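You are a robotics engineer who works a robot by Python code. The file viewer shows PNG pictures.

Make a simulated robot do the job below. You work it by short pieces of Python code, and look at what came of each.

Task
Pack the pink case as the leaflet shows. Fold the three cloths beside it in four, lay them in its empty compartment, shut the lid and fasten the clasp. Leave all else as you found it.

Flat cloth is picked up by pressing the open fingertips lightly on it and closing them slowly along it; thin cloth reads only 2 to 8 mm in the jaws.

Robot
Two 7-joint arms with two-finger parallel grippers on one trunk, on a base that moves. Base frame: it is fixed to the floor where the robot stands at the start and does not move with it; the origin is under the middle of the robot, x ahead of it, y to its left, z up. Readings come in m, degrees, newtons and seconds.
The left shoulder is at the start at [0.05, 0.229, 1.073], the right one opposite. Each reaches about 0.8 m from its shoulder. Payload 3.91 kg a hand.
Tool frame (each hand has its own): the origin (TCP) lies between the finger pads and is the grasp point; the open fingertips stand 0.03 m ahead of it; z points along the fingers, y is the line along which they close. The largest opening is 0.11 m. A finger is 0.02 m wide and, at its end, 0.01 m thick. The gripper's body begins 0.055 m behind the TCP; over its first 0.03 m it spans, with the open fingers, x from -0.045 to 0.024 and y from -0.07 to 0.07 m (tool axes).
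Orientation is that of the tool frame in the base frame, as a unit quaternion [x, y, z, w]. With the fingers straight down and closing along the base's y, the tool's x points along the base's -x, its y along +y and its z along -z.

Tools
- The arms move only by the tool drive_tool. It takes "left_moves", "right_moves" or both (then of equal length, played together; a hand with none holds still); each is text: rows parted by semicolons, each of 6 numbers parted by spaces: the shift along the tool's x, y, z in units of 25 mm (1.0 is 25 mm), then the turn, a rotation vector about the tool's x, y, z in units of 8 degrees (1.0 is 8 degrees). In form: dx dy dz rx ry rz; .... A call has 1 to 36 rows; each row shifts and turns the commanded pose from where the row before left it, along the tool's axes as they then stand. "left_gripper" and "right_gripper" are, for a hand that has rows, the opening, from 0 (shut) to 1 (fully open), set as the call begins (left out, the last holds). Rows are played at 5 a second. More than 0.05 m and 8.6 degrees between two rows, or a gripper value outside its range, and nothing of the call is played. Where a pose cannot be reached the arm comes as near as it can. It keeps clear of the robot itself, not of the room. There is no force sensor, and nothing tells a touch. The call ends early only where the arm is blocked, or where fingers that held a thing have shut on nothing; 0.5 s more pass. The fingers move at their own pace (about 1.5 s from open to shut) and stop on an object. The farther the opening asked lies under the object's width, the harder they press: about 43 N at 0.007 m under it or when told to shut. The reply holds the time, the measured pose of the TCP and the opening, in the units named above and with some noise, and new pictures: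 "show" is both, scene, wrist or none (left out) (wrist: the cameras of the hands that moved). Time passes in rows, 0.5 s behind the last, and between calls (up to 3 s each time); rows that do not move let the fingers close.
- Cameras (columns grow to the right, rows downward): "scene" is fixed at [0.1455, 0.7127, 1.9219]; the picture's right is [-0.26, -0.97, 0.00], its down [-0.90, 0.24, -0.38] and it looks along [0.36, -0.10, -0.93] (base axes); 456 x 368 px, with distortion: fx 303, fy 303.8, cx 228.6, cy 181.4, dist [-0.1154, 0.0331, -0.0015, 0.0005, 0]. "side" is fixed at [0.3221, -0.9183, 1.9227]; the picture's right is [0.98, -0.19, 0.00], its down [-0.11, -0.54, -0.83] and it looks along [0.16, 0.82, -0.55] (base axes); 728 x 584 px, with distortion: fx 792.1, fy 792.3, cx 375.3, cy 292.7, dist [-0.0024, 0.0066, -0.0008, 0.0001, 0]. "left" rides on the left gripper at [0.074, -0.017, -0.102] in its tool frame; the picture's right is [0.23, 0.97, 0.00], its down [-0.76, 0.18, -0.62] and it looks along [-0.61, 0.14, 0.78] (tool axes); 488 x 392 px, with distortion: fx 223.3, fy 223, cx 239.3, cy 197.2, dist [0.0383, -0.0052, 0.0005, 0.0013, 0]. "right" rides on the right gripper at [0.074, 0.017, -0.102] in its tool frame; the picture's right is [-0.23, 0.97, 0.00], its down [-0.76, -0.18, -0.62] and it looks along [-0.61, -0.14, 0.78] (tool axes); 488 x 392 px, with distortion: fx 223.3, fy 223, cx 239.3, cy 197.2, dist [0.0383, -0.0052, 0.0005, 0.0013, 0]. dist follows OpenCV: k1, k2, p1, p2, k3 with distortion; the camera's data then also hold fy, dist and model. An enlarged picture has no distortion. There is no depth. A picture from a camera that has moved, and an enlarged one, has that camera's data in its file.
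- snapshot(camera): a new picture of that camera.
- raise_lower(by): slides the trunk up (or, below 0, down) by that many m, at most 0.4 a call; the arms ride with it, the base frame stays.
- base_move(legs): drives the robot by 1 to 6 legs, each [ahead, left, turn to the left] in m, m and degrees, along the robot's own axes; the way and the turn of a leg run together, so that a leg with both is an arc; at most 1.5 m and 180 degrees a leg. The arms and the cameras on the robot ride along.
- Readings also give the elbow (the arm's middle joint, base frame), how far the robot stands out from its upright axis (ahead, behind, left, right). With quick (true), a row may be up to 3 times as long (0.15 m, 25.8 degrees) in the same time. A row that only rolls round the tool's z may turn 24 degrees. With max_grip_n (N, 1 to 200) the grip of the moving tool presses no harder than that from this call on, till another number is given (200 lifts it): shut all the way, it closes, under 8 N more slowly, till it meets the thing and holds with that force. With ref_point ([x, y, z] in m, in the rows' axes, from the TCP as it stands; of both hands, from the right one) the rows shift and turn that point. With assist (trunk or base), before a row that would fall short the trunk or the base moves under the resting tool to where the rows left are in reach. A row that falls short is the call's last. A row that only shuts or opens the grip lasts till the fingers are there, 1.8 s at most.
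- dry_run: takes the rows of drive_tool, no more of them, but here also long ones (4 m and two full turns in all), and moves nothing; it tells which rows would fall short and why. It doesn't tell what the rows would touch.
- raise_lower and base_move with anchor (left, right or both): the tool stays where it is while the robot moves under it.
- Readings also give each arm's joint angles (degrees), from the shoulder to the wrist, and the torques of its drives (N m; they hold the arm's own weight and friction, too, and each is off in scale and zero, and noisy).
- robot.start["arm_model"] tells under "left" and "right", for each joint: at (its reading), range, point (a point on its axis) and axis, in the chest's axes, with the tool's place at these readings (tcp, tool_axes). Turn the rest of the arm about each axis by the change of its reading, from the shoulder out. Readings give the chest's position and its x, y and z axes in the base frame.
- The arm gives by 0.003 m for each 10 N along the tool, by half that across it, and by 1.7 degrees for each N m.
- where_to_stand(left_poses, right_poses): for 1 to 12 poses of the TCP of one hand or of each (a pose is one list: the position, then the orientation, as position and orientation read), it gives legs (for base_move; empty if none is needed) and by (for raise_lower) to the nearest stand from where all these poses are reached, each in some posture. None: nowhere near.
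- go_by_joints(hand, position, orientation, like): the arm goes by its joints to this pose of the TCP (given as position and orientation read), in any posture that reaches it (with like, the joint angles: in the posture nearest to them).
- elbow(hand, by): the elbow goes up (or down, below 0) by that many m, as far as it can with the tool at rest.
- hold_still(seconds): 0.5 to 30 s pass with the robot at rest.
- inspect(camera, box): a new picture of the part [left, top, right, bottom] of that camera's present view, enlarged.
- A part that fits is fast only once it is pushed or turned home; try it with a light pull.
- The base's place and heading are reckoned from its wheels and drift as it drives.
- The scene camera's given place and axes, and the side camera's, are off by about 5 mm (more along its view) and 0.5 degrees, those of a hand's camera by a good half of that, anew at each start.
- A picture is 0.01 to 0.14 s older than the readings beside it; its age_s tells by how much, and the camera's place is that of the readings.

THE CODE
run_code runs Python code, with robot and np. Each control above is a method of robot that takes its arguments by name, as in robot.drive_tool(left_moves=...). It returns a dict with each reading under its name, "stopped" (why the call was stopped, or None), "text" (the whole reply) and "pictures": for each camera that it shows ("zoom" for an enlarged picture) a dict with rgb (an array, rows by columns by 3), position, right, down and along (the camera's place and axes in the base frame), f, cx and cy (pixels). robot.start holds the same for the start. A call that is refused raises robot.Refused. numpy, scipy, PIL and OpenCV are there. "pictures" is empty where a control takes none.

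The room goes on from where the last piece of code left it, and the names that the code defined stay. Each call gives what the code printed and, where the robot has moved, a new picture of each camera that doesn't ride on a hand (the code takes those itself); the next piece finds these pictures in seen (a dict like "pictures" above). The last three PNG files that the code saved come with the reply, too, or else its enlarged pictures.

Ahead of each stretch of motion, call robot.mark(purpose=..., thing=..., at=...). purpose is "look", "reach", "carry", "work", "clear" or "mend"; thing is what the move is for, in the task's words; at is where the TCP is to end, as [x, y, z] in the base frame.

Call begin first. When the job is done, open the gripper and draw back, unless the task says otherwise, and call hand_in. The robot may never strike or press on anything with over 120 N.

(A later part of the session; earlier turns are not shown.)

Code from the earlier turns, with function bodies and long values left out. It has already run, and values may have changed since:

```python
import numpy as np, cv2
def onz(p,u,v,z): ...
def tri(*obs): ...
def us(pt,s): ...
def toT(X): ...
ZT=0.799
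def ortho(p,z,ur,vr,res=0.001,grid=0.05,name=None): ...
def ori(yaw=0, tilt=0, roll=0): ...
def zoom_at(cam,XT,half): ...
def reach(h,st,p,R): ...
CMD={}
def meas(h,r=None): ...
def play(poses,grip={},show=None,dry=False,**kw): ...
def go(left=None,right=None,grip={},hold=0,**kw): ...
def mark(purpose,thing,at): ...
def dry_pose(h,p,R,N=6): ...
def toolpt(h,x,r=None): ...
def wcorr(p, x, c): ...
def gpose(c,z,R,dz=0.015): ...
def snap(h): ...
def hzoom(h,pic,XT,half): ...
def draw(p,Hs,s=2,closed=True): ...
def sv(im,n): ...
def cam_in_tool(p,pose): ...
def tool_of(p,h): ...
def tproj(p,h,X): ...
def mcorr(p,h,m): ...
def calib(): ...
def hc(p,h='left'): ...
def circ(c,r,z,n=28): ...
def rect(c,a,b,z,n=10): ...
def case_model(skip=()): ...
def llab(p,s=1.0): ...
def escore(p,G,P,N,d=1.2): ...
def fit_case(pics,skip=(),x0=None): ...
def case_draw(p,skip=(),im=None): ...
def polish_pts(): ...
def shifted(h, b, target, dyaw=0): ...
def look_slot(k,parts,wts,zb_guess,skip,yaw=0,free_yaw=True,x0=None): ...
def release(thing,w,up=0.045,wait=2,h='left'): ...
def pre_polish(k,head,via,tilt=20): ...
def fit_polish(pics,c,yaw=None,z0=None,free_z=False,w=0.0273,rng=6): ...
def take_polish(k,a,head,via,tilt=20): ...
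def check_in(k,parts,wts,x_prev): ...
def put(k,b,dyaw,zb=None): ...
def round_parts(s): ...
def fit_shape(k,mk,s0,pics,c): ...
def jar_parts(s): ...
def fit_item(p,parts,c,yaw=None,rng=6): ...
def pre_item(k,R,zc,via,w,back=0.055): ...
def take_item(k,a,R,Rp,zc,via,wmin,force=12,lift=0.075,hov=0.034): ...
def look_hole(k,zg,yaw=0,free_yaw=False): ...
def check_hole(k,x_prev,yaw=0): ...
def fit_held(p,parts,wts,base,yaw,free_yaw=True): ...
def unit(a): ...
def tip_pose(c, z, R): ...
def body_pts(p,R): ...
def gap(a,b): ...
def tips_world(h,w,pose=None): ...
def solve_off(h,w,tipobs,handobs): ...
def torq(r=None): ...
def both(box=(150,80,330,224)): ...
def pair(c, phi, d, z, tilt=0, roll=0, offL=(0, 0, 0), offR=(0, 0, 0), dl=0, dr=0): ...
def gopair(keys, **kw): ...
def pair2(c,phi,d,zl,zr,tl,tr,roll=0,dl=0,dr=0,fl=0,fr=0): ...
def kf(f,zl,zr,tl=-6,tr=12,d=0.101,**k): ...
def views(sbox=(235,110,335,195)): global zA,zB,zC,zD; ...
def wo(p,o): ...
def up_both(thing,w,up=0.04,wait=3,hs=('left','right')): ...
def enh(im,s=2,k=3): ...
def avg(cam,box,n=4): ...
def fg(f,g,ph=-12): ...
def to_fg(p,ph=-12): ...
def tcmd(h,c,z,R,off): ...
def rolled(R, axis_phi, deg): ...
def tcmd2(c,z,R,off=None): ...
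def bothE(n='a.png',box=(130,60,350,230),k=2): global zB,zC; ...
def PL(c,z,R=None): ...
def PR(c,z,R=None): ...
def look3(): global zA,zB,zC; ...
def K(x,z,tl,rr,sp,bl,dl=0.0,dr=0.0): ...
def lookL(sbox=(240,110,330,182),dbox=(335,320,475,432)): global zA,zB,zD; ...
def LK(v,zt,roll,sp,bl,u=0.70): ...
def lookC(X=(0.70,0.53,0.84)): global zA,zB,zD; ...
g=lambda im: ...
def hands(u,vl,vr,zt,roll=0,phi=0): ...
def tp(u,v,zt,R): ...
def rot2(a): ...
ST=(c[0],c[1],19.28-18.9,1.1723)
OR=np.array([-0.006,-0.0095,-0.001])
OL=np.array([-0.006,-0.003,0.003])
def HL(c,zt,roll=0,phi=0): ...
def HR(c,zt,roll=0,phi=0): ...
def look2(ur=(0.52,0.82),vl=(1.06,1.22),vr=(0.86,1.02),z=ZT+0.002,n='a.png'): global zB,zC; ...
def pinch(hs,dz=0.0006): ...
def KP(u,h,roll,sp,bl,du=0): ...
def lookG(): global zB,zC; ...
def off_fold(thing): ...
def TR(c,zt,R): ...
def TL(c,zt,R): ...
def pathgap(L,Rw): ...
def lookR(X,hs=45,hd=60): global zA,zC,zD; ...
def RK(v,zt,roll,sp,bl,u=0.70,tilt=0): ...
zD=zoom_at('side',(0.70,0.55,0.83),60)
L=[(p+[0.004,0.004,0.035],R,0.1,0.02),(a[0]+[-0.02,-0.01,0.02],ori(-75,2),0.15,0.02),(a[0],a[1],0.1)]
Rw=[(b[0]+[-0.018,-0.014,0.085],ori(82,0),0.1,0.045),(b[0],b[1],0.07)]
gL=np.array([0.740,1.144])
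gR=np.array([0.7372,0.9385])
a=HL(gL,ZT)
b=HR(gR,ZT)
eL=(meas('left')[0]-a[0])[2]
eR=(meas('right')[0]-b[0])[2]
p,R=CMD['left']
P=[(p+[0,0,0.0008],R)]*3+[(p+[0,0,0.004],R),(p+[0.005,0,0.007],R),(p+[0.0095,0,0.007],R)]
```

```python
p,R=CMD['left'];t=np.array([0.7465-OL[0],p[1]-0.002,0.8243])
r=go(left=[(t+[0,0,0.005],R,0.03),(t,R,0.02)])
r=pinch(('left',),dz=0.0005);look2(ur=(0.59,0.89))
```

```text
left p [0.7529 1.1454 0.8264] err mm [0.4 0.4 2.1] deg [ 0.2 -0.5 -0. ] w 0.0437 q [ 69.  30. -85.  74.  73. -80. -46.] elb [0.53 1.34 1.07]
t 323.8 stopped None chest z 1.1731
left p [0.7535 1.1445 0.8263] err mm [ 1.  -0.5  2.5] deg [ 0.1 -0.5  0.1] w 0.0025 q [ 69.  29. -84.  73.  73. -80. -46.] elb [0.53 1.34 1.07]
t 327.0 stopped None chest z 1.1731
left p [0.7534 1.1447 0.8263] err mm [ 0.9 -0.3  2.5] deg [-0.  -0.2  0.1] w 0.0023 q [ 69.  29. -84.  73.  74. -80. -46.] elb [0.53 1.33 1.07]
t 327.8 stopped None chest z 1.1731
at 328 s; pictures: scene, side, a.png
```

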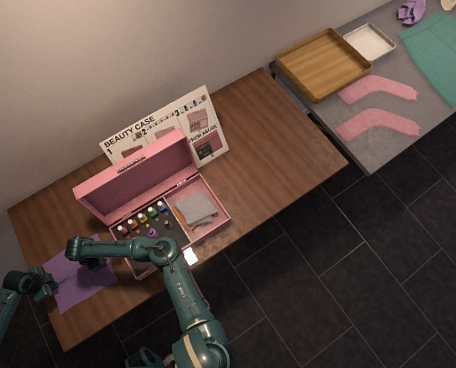

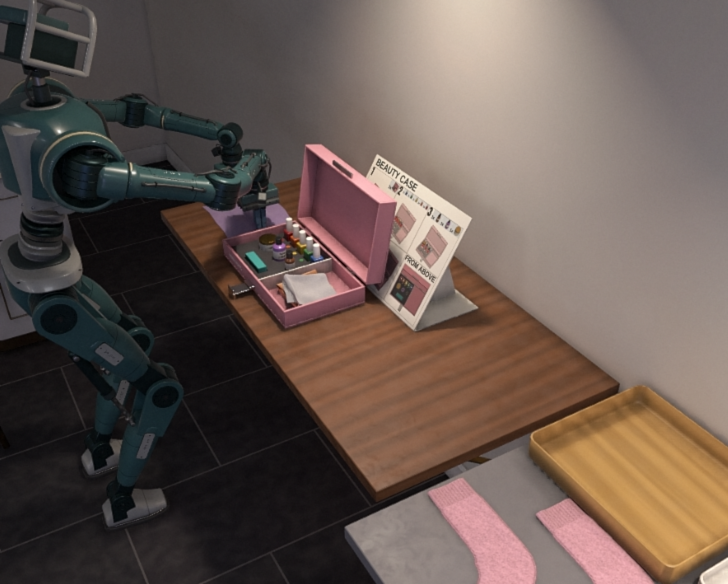

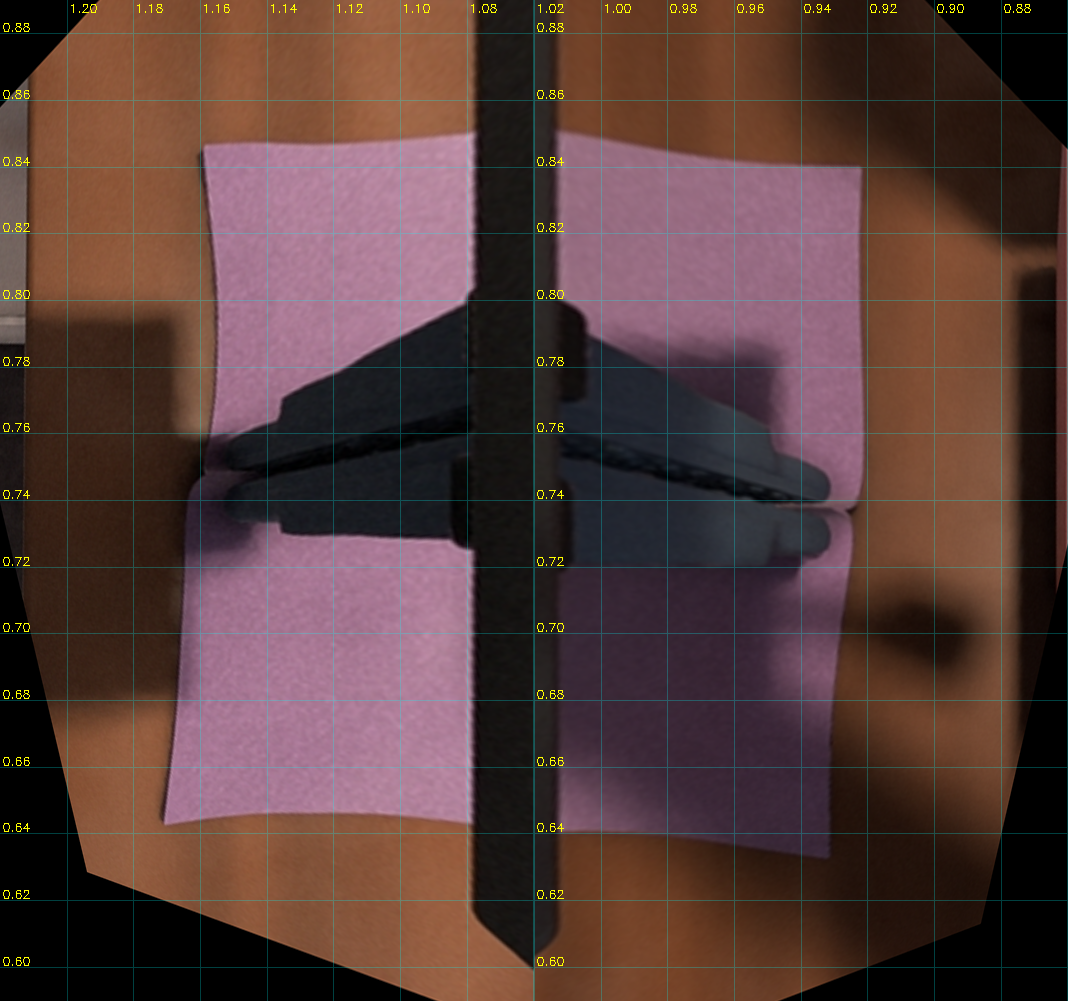

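```python
gL[1]=1.142
keys=[KP(0.741,0.07,2,0.09,0.02,0.006),KP(0.752,0.117,14,0.07,0.004,0.002),KP(0.742,0.114,17,0.025,0.004),KP(0.712,0.096,23,0.07,0.02),KP(0.66,0.055,32,0.08,0.02),KP(0.62,0.02,36,0.06,0.008),KP(0.606,0.014,36,0.04,0)]
r=gopair(keys,dry=True)
if 'every row' in r['text']:
    mark('work','purple cloth',keys[-1][0][0]);r=gopair(keys);lookG()
```

```text
25 every row is in reach
left p [0.5948 1.1456 0.8332] err mm [0.2 0.6 0.2] deg [0.  0.1 0. ] w 0.0023 q [ 55.  52. -96. 131.  15. -77.   0.] elb [0.43 1.43 1.05]
right p [0.5956 0.9489 0.8377] err mm [0.7 0.9 0.2] deg [-0.2  0.1 -0.1] w 0.0025 q [  68.   19. -107.  118.   26.  -91.   18.] elb [0.55 0.66 1.06]
t 333.5 stopped None chest z 1.1727
at 333 s; pictures: scene, side, a.png, b.png, c.png
```

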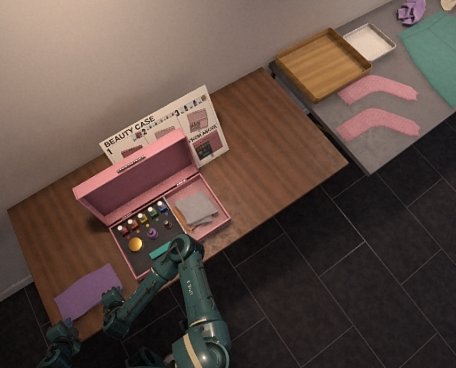

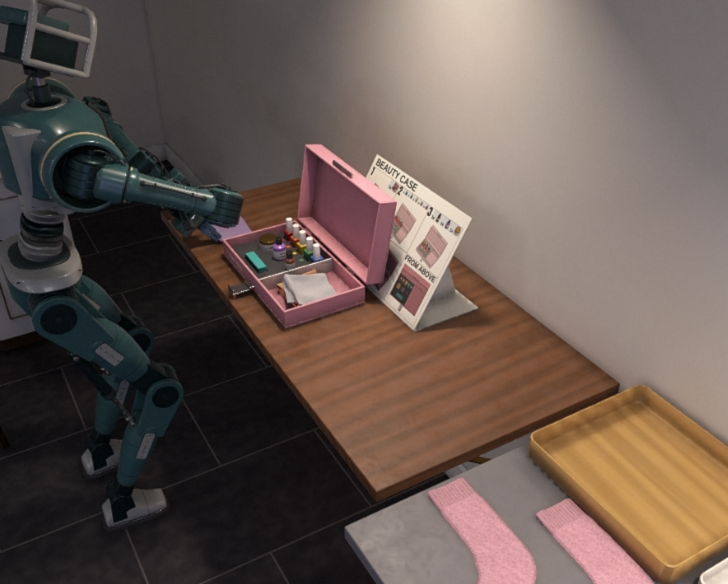

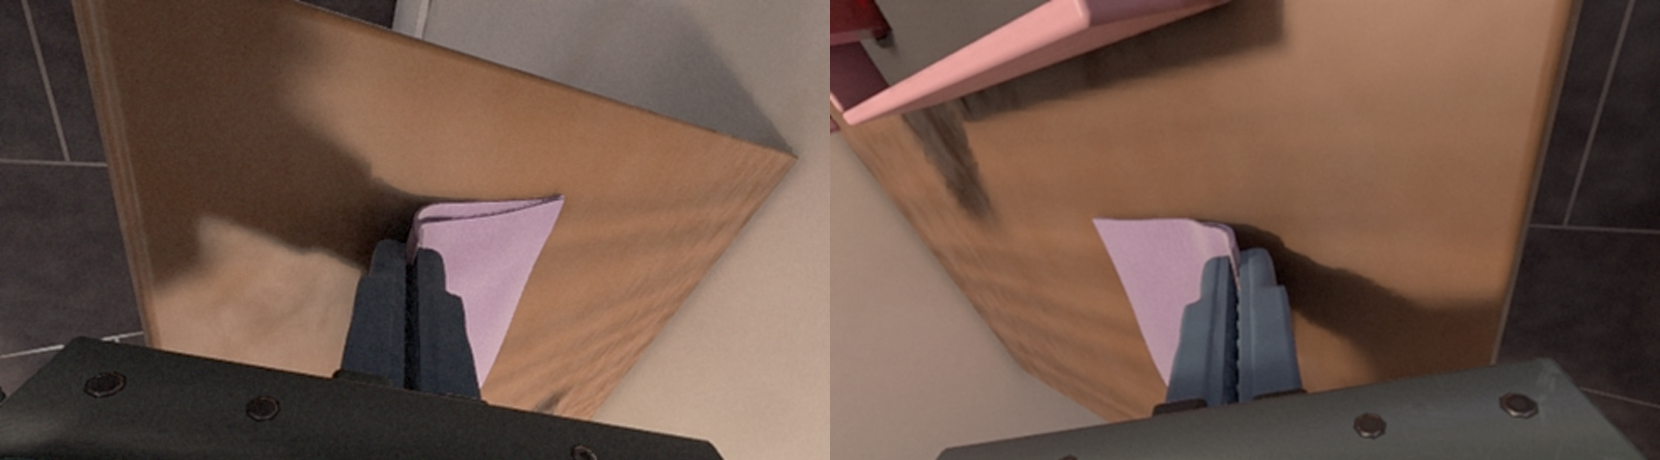

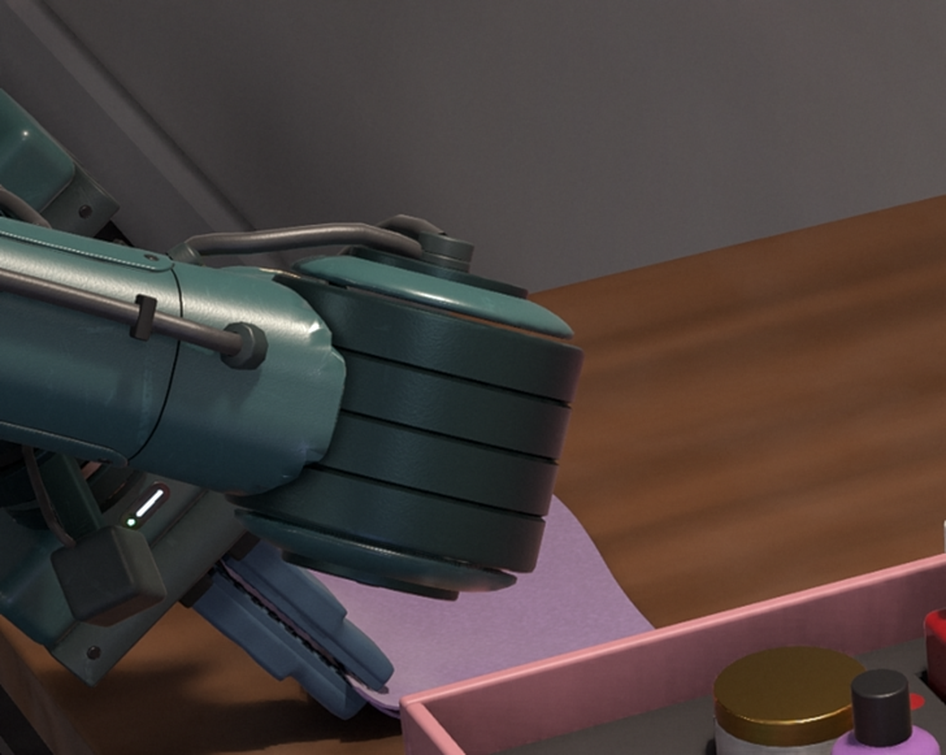

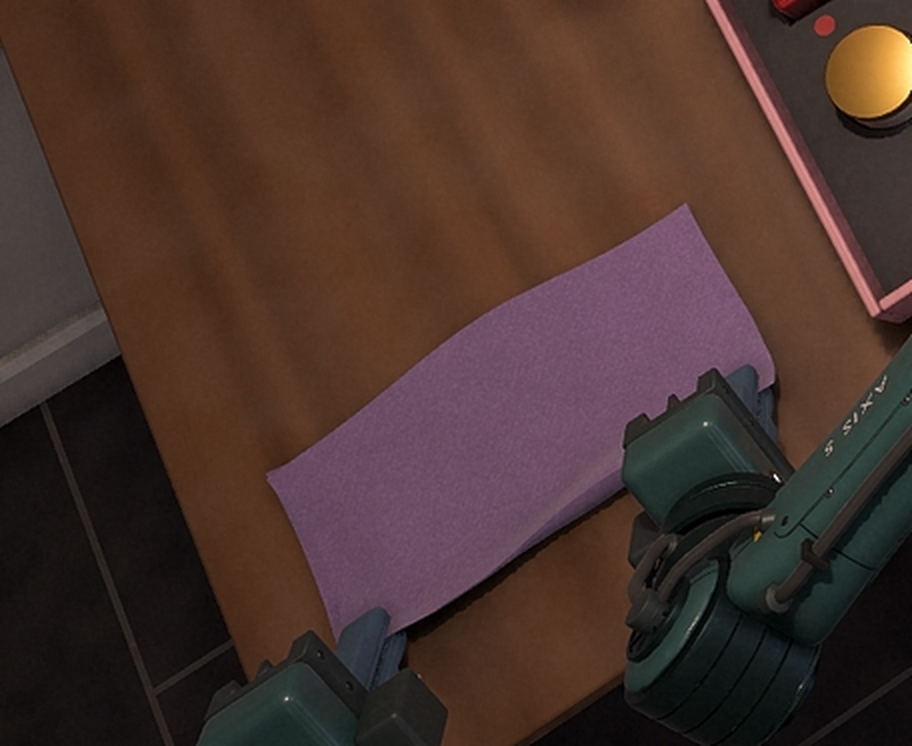

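```python
r=off_fold('purple cloth')
c2=np.array([0.639,1.0455]);b=TR(c2,ZT+0.03,ori(0,0))
Rw=[(b[0]+[-0.025,-0.045,0.045],ori(35,8),0.15,0.035),(b[0],b[1],0.08)]
L=[(np.array([0.59,1.22,0.91]),rolled(ori(-70,0),0,24),0.12,0.03),(np.array([0.62,1.275,0.98]),ori(-40,15),0.12)]
print(pathgap(L,Rw));r=go(left=L,right=Rw,dry=True)
mark('reach','purple cloth',TR(c2,ZT+0.005,ori(0,0))[0])
r=go(left=L,right=Rw,grip={'right':0.05})
zC=wo(hc(avg('right',[0,0,488,392],3),'right'),OR);sv(ortho(zC,ZT+0.005,(0.56,0.74),(0.89,1.20),0.0003,0.02),'a.png')
```

```text
5 every row is in reach
left p [0.5669 1.1453 0.8622] err mm [0.7 0.3 0.3] deg [-0.2  0.1  0.1] w 0.0163 q [ 56.  54. -96. 139.  15. -84.   2.] elb [0.43 1.44 1.06]
right p [0.5672 0.9483 0.8665] err mm [0.8 0.3 0.1] deg [-0.2  0.1 -0.1] w 0.0154 q [  69.   18. -105.  125.   27.  -98.   21.] elb [0.55 0.67 1.06]
t 334.8 stopped None chest z 1.1727
[0.102 0.095 0.09  0.089 0.089 0.091 0.093 0.096 0.1   0.099 0.096 0.098 0.105 0.111]
15 every row is in reach
left p [0.6206 1.2757 0.9809] err mm [0.6 0.7 0.9] deg [ 0.1 -0.   0.1] w 0.0163 q [ 71.  77. -70. 121.  86. -78.   3.] elb [0.35 1.5  1.15]
right p [0.6457 1.055  0.8581] err mm [ 0.7  0.  -1. ] deg [-0.3  0.3 -0.1] w 0.0506 q [  56.   -4.  -70.   76.   52. -100.   70.] elb [0.53 0.78 1.01]
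t 338.3 stopped None chest z 1.1728
at 338 s; pictures: scene, side, a.png
```

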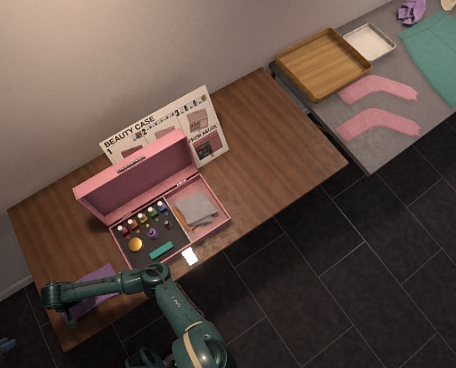

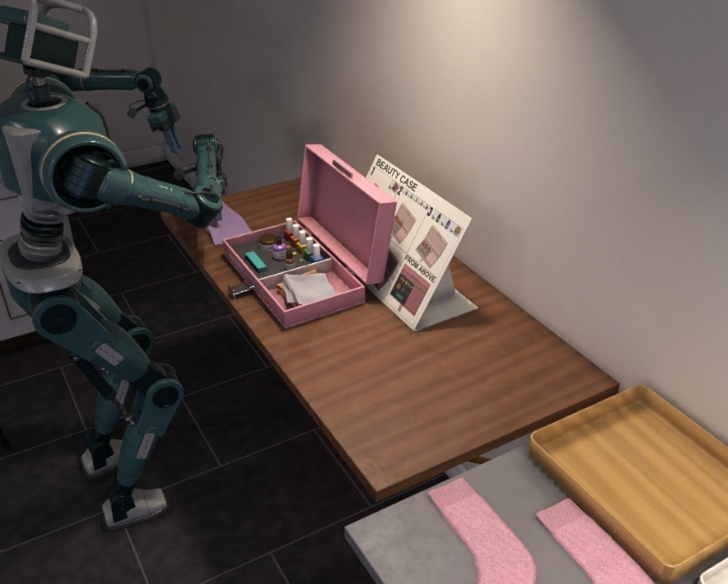

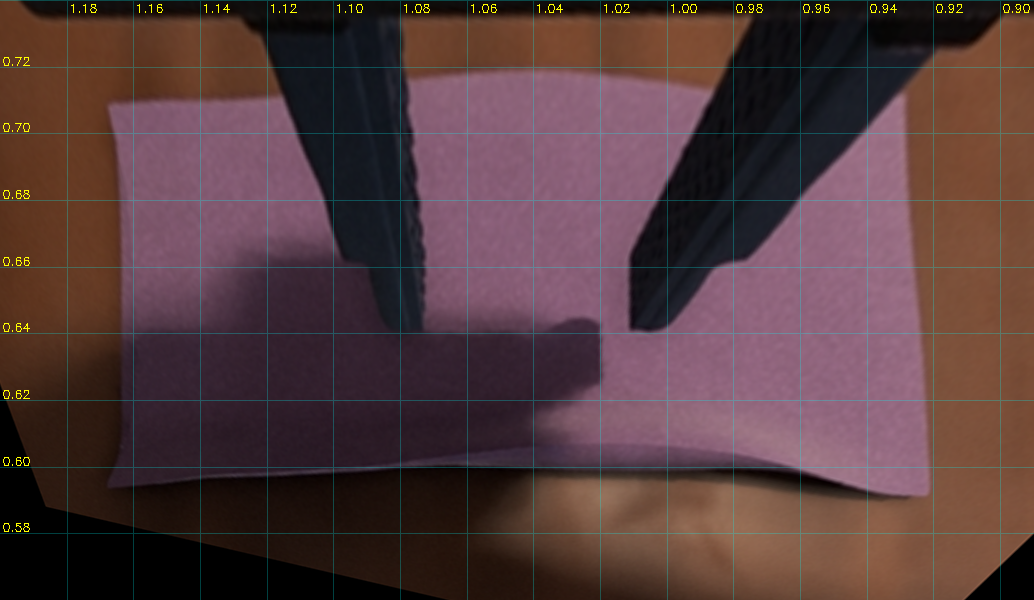

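```python
p,R=CMD['right'];t=np.array([p[0],1.0445-OR[1],0.8322])
r=go(right=[(t+[0,0,0.008],R,0.07),(t,R,0.03)])
ez=(meas('right')[0]-t)[2];print(ez)
mark('work','purple cloth',t)
r=pinch(('right',),dz=float(np.clip(0.0021-ez,0.0002,0.002)))
zC=wo(hc(avg('right',[0,0,488,300],3),'right'),OR);sv(enh(zC['rgb'],1.3,2),'a.png')
sv(ortho(zC,ZT+0.005,(0.56,0.74),(0.89,1.20),0.0003,0.02),'b.png')
```

```text
right p [0.646  1.0544 0.8339] err mm [1.  0.4 1.7] deg [ 0.   0.1 -0. ] w 0.0504 q [ 55.  -3. -72.  74.  51. -97.  69.] elb [0.53 0.78 1.  ]
t 339.4 stopped None chest z 1.1729
0.0016999999999998128
right p [0.6459 1.0548 0.8338] err mm [0.9 0.8 2. ] deg [ 0.1 -0.   0.2] w 0.0126 q [ 55.  -3. -72.  74.  51. -97.  69.] elb [0.53 0.78 1.  ]
t 342.5 stopped None chest z 1.1727
right p [0.6458 1.0549 0.8339] err mm [0.8 0.9 2.1] deg [ 0.1 -0.  -0.1] w 0.0101 q [ 55.  -3. -72.  74.  51. -97.  69.] elb [0.53 0.78 1.  ]
t 343.3 stopped None chest z 1.1727
at 343 s; pictures: scene, side, a.png, b.png
```

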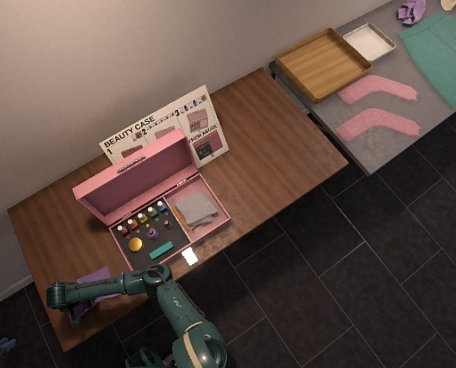

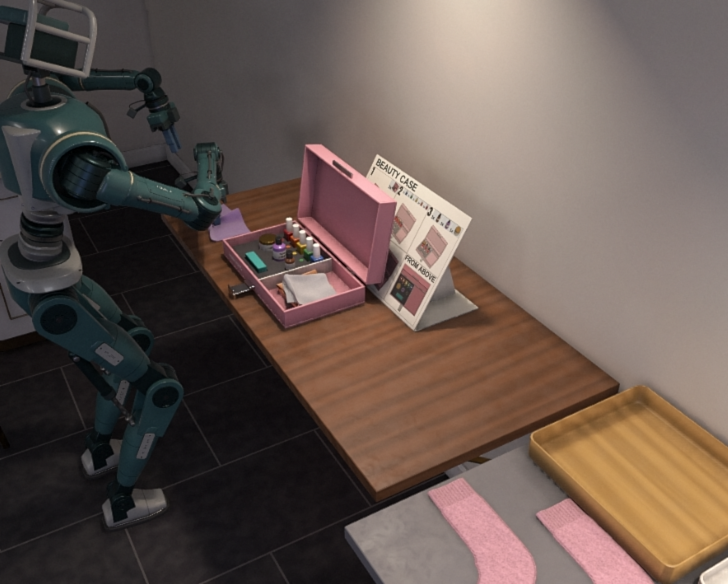

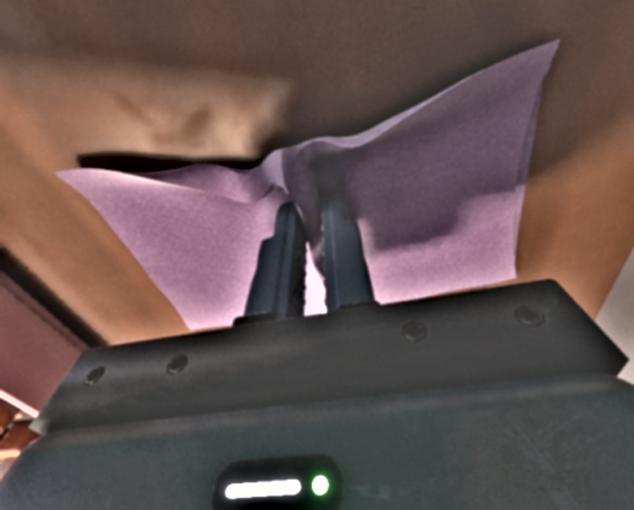

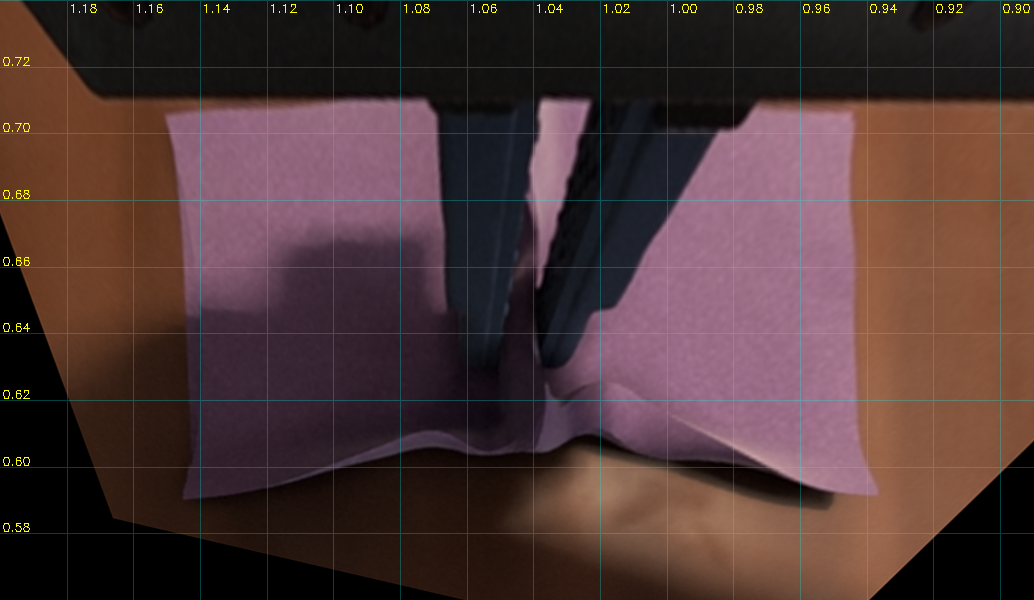

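```python
w=[(*TR((0.642,1.04),0.90,ori(0,4)),0.09,0.03),(*TR((0.65,1.0),0.975,ori(0,12)),0.12)]
r=go(right=w,dry=True)
mark('carry','purple cloth',TR((0.69,0.59),0.86,ori(0,0))[0]);r=go(right=w)
lookR((0.66,1.0,0.92),55,55)
```

```text
10 every row is in reach
right p [0.6509 1.0097 1.004 ] err mm [ 0.9  0.2 -0.5] deg [-0.2  0.3 -0.3] w 0.0094 q [  82.    8.  -78.   96.   71. -101.   85.] elb [0.58 0.72 1.13]
t 345.8 stopped None chest z 1.1718
at 347 s; pictures: scene, side, a.png, b.png, c.png
```

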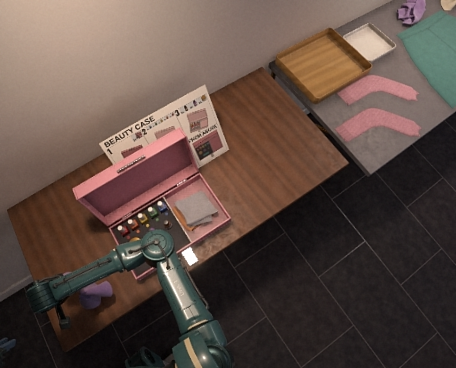

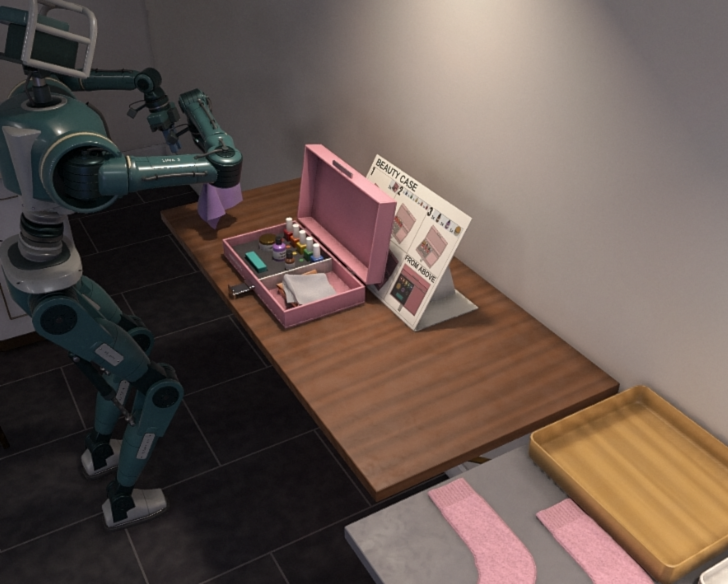

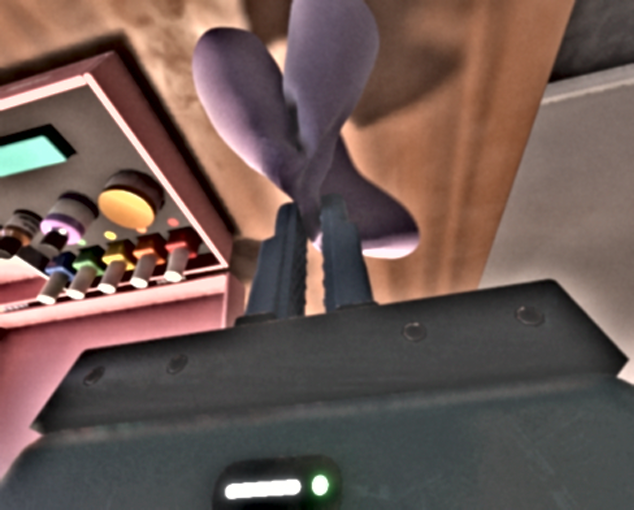

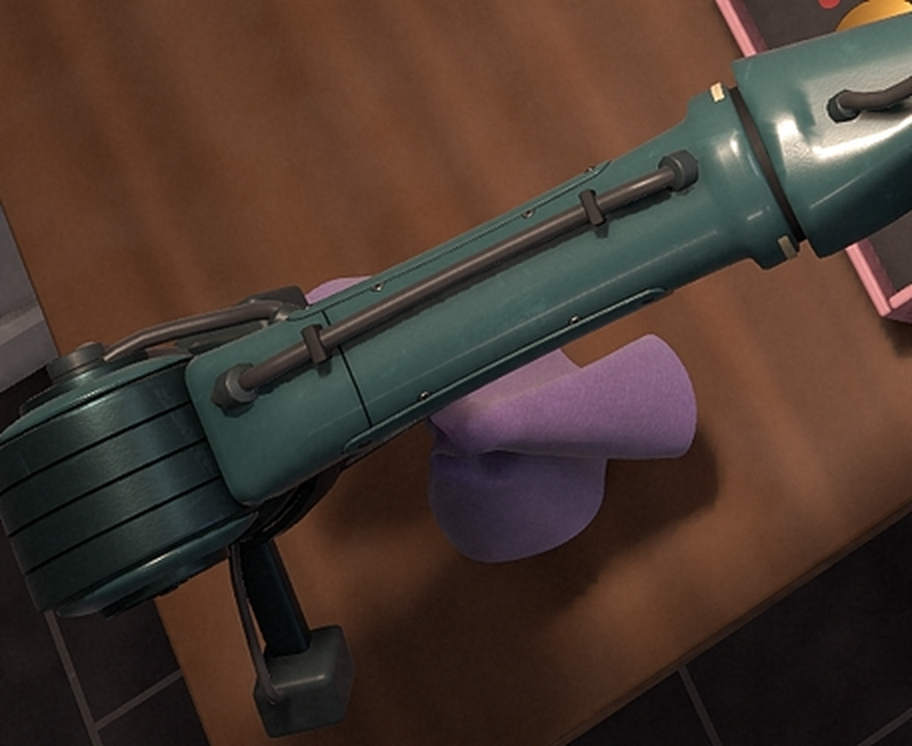

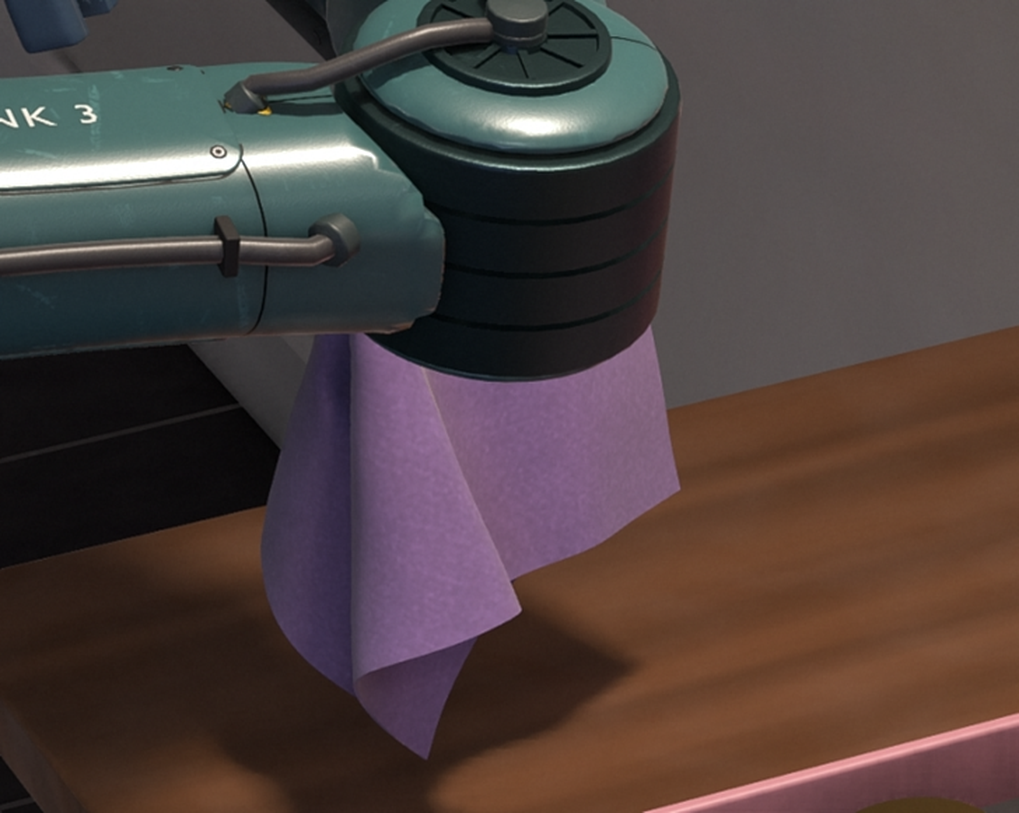

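```python
gm=lambda im,g=0.6:np.clip((im/255.)**g*255,0,255).astype('u1')
zB=wo(hc(avg('left',[0,0,488,392],3)),OL);sv(cv2.resize(gm(zB['rgb']),None,fx=2,fy=2,interpolation=cv2.INTER_CUBIC),'a.png')
zC=wo(hc(avg('right',[100,0,380,224],3),'right'),OR);sv(cv2.resize(gm(zC['rgb']),None,fx=2,fy=2,interpolation=cv2.INTER_CUBIC),'b.png')
for n,pt in(('A',(680,490)),('B',(520,610)),('C',(428,758))):
    print(n,[toT(onz(zD,*us(pt,1.4),z)).round(3) for z in(0.80,0.83,0.86,0.89)])
```

```text
A [array([0.765, 1.148, 0.8  ]), array([0.744, 1.091, 0.83 ]), array([0.724, 1.034, 0.86 ]), array([0.704, 0.978, 0.89 ])]
B [array([0.687, 1.094, 0.8  ]), array([0.668, 1.038, 0.83 ]), array([0.65 , 0.983, 0.86 ]), array([0.632, 0.928, 0.89 ])]
C [array([0.625, 1.015, 0.8  ]), array([0.609, 0.962, 0.83 ]), array([0.592, 0.908, 0.86 ]), array([0.576, 0.855, 0.89 ])]
at 347 s; pictures: a.png, b.png
```

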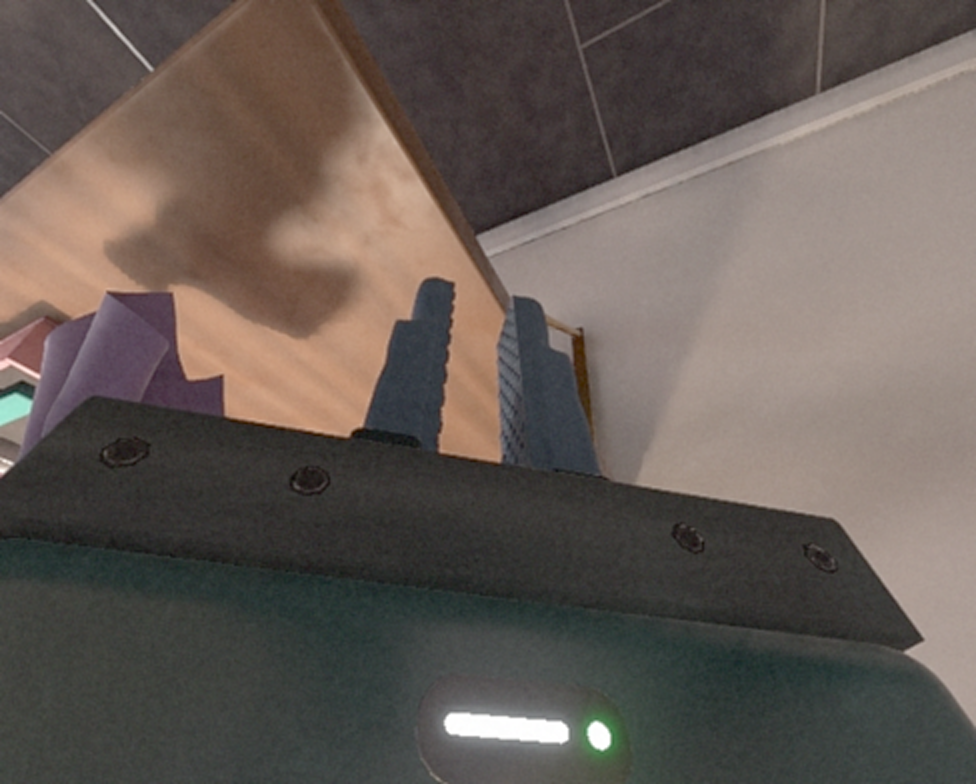

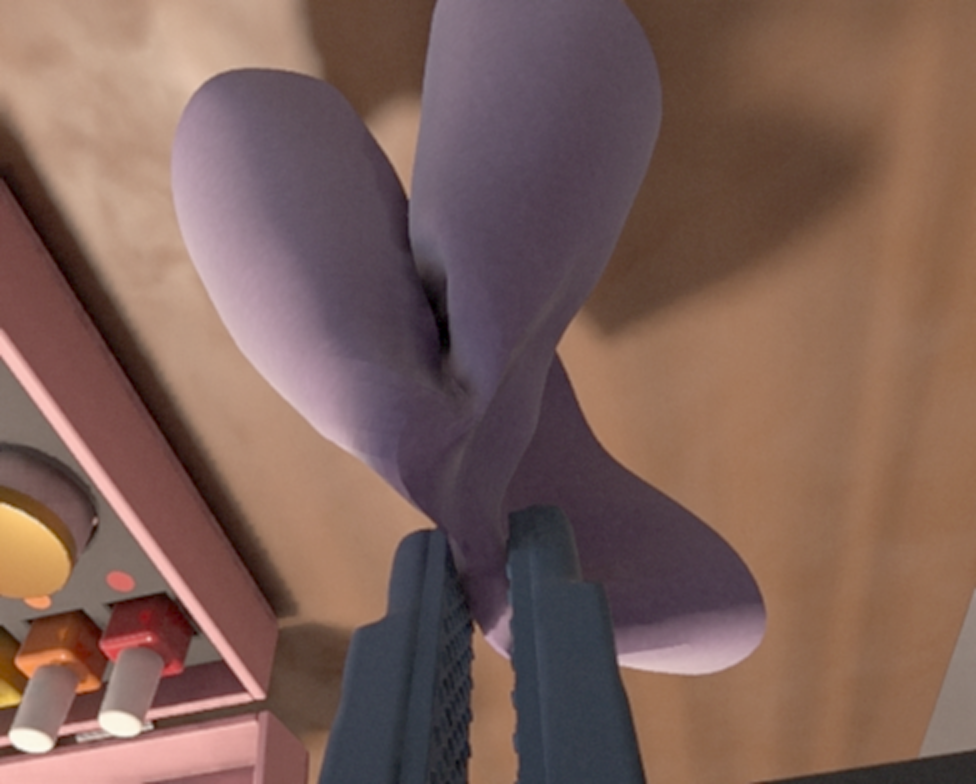

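```python
zB2=wo(hc(avg('left',[0,120,140,232],5)),OL);sv(cv2.resize(enh(gm(zB2['rgb']),1.0,2),None,fx=2,fy=2,interpolation=cv2.INTER_CUBIC),'a.png')
for n,pt in(('A',(680,490)),('B',(520,610)),('C',(428,758))):
    for q in((108,292),(172,293),(223,376)):
        X,e2=tri((zD,*us(pt,1.4)),(zB,*us(q,2)));print(n,q,toT(X).round(3),e2)
print(meas('right'))
zA=zoom_at('scene',(0.66,1.0,0.88),42);sv(cv2.resize(enh(gm(zA['rgb'],0.8),1.0,2),None,fx=2,fy=2),'b.png')
```

```text
A (108, 292) [0.648 0.985 0.865] [0.0613, 0.0613]
A (172, 293) [0.665 1.011 0.851] [0.0544, 0.0544]
A (223, 376) [0.696 1.005 0.864] [0.0207, 0.0207]
B (108, 292) [0.622 0.984 0.849] [0.0306, 0.0306]
B (172, 293) [0.638 1.012 0.836] [0.0232, 0.0232]
B (223, 376) [0.668 1.011 0.851] [0.0103, 0.0103]
C (108, 292) [0.603 0.966 0.826] [0.0066, 0.0066]
C (172, 293) [0.621 0.996 0.811] [0.0016, 0.0016]
C (223, 376) [0.651 0.998 0.829] [0.0367, 0.0367]
(array([0.6509, 1.0097, 1.004 ]), array([[-0.9792,  0.0052,  0.203 ],
       [ 0.0044,  1.    , -0.004 ],
       [-0.2031, -0.0031, -0.9792]]))
at 347 s; pictures: a.png, b.png
```

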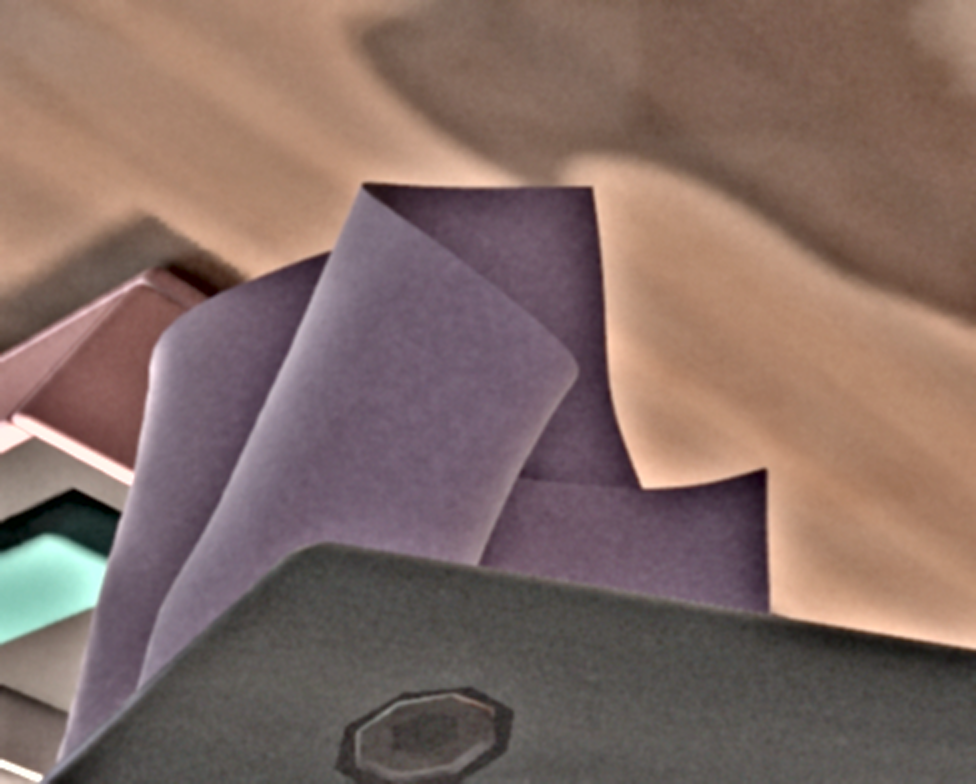

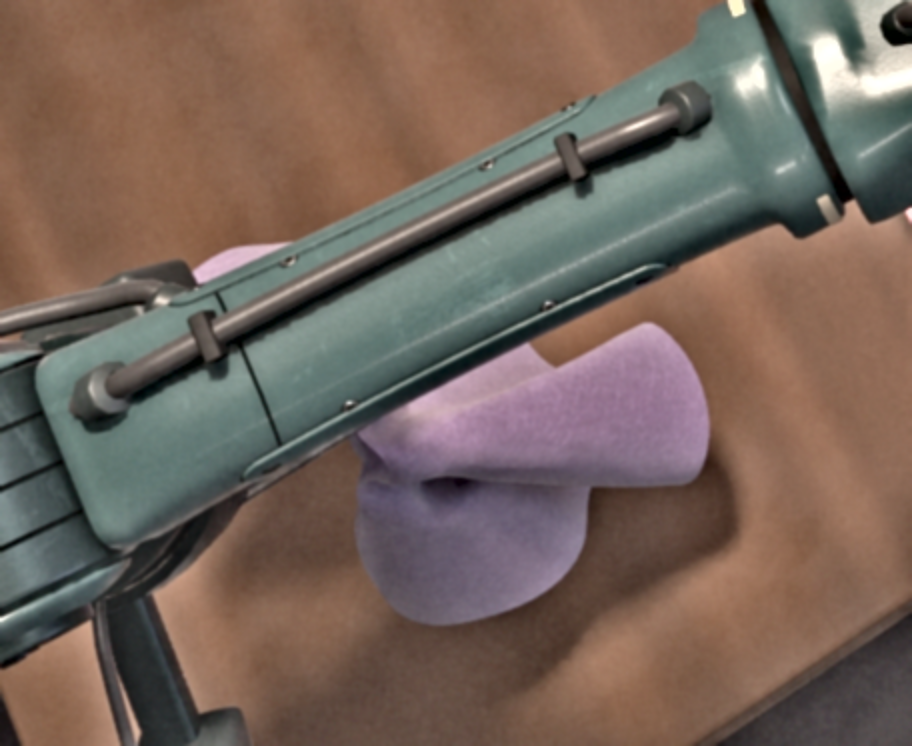

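```python
RRp=rolled(ori(90,0),0,10)
wR=[(*TR((0.66,0.965),1.012,RRp),0.08)]
RLg=ori(-90,65);pLg=np.array([0.66,1.135,0.925])
wL=[(pLg-OL+[0,0.06,0.03],ori(-78,52),0.1,0.03),(pLg-OL,RLg,0.08)]
print(pathgap(wL,wR));print(reach('left',ST,pLg+[0,-0.10,-0.02],RLg)[:2]);r=go(left=wL,right=wR,dry=True)
if 'every row' in r['text']:
    mark('mend','purple cloth',pLg+[0,-0.1,-0.02]);r=go(left=wL,right=wR,grip={'left':0.04})
    robot.hold_still(seconds=1.0)
    def lookH(X,hs=48,hd=62):
        global zA,zB,zC,zD
        zB=wo(hc(avg('left',[0,0,488,392],2)),OL);zC=wo(hc(avg('right',[0,0,488,392],2),'right'),OR)
        sv(np.hstack([cv2.resize(gm(z['rgb']),None,fx=2,fy=2,interpolation=cv2.INTER_CUBIC)[:600] for z in(zB,zC)]),'a.png')
        zA=zoom_at('scene',X,hs);sv(cv2.resize(gm(zA['rgb'],0.8),None,fx=2,fy=2,interpolation=cv2.INTER_CUBIC),'b.png')
        zD=zoom_at('side',X,hd);sv(cv2.resize(gm(zD['rgb'],0.8),None,fx=1.4,fy=1.4,interpolation=cv2.INTER_CUBIC),'c.png')
    lookH((0.66,1.0,0.92))
```

```text
[0.126 0.13  0.132 0.133 0.133 0.134 0.137 0.144 0.15  0.153 0.158 0.166 0.174 0.179]
(np.float64(47.33582787472062), array([ 33.5236,  38.6551, -45.4807,  96.6642, 105.9538, -58.4064, -66.0965]))
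14 every row is in reach
left p [0.6664 1.1387 0.9227] err mm [0.4 0.7 0.7] deg [ 0.  -0.2  0.3] w 0.0405 q [ 49.  58. -66.  94. 135. -56. -85.] elb [0.41 1.45 1.06]
right p [0.6615 0.9753 1.0412] err mm [ 0.5  0.8 -0.5] deg [-0.1 -0.1 -0.3] w 0.0099 q [ 90.  14. -79.  98.  81. -99.  -8.] elb [0.57 0.68 1.17]
t 349.8 stopped None chest z 1.1722
at 351 s; pictures: scene, side, a.png, b.png, c.png
```

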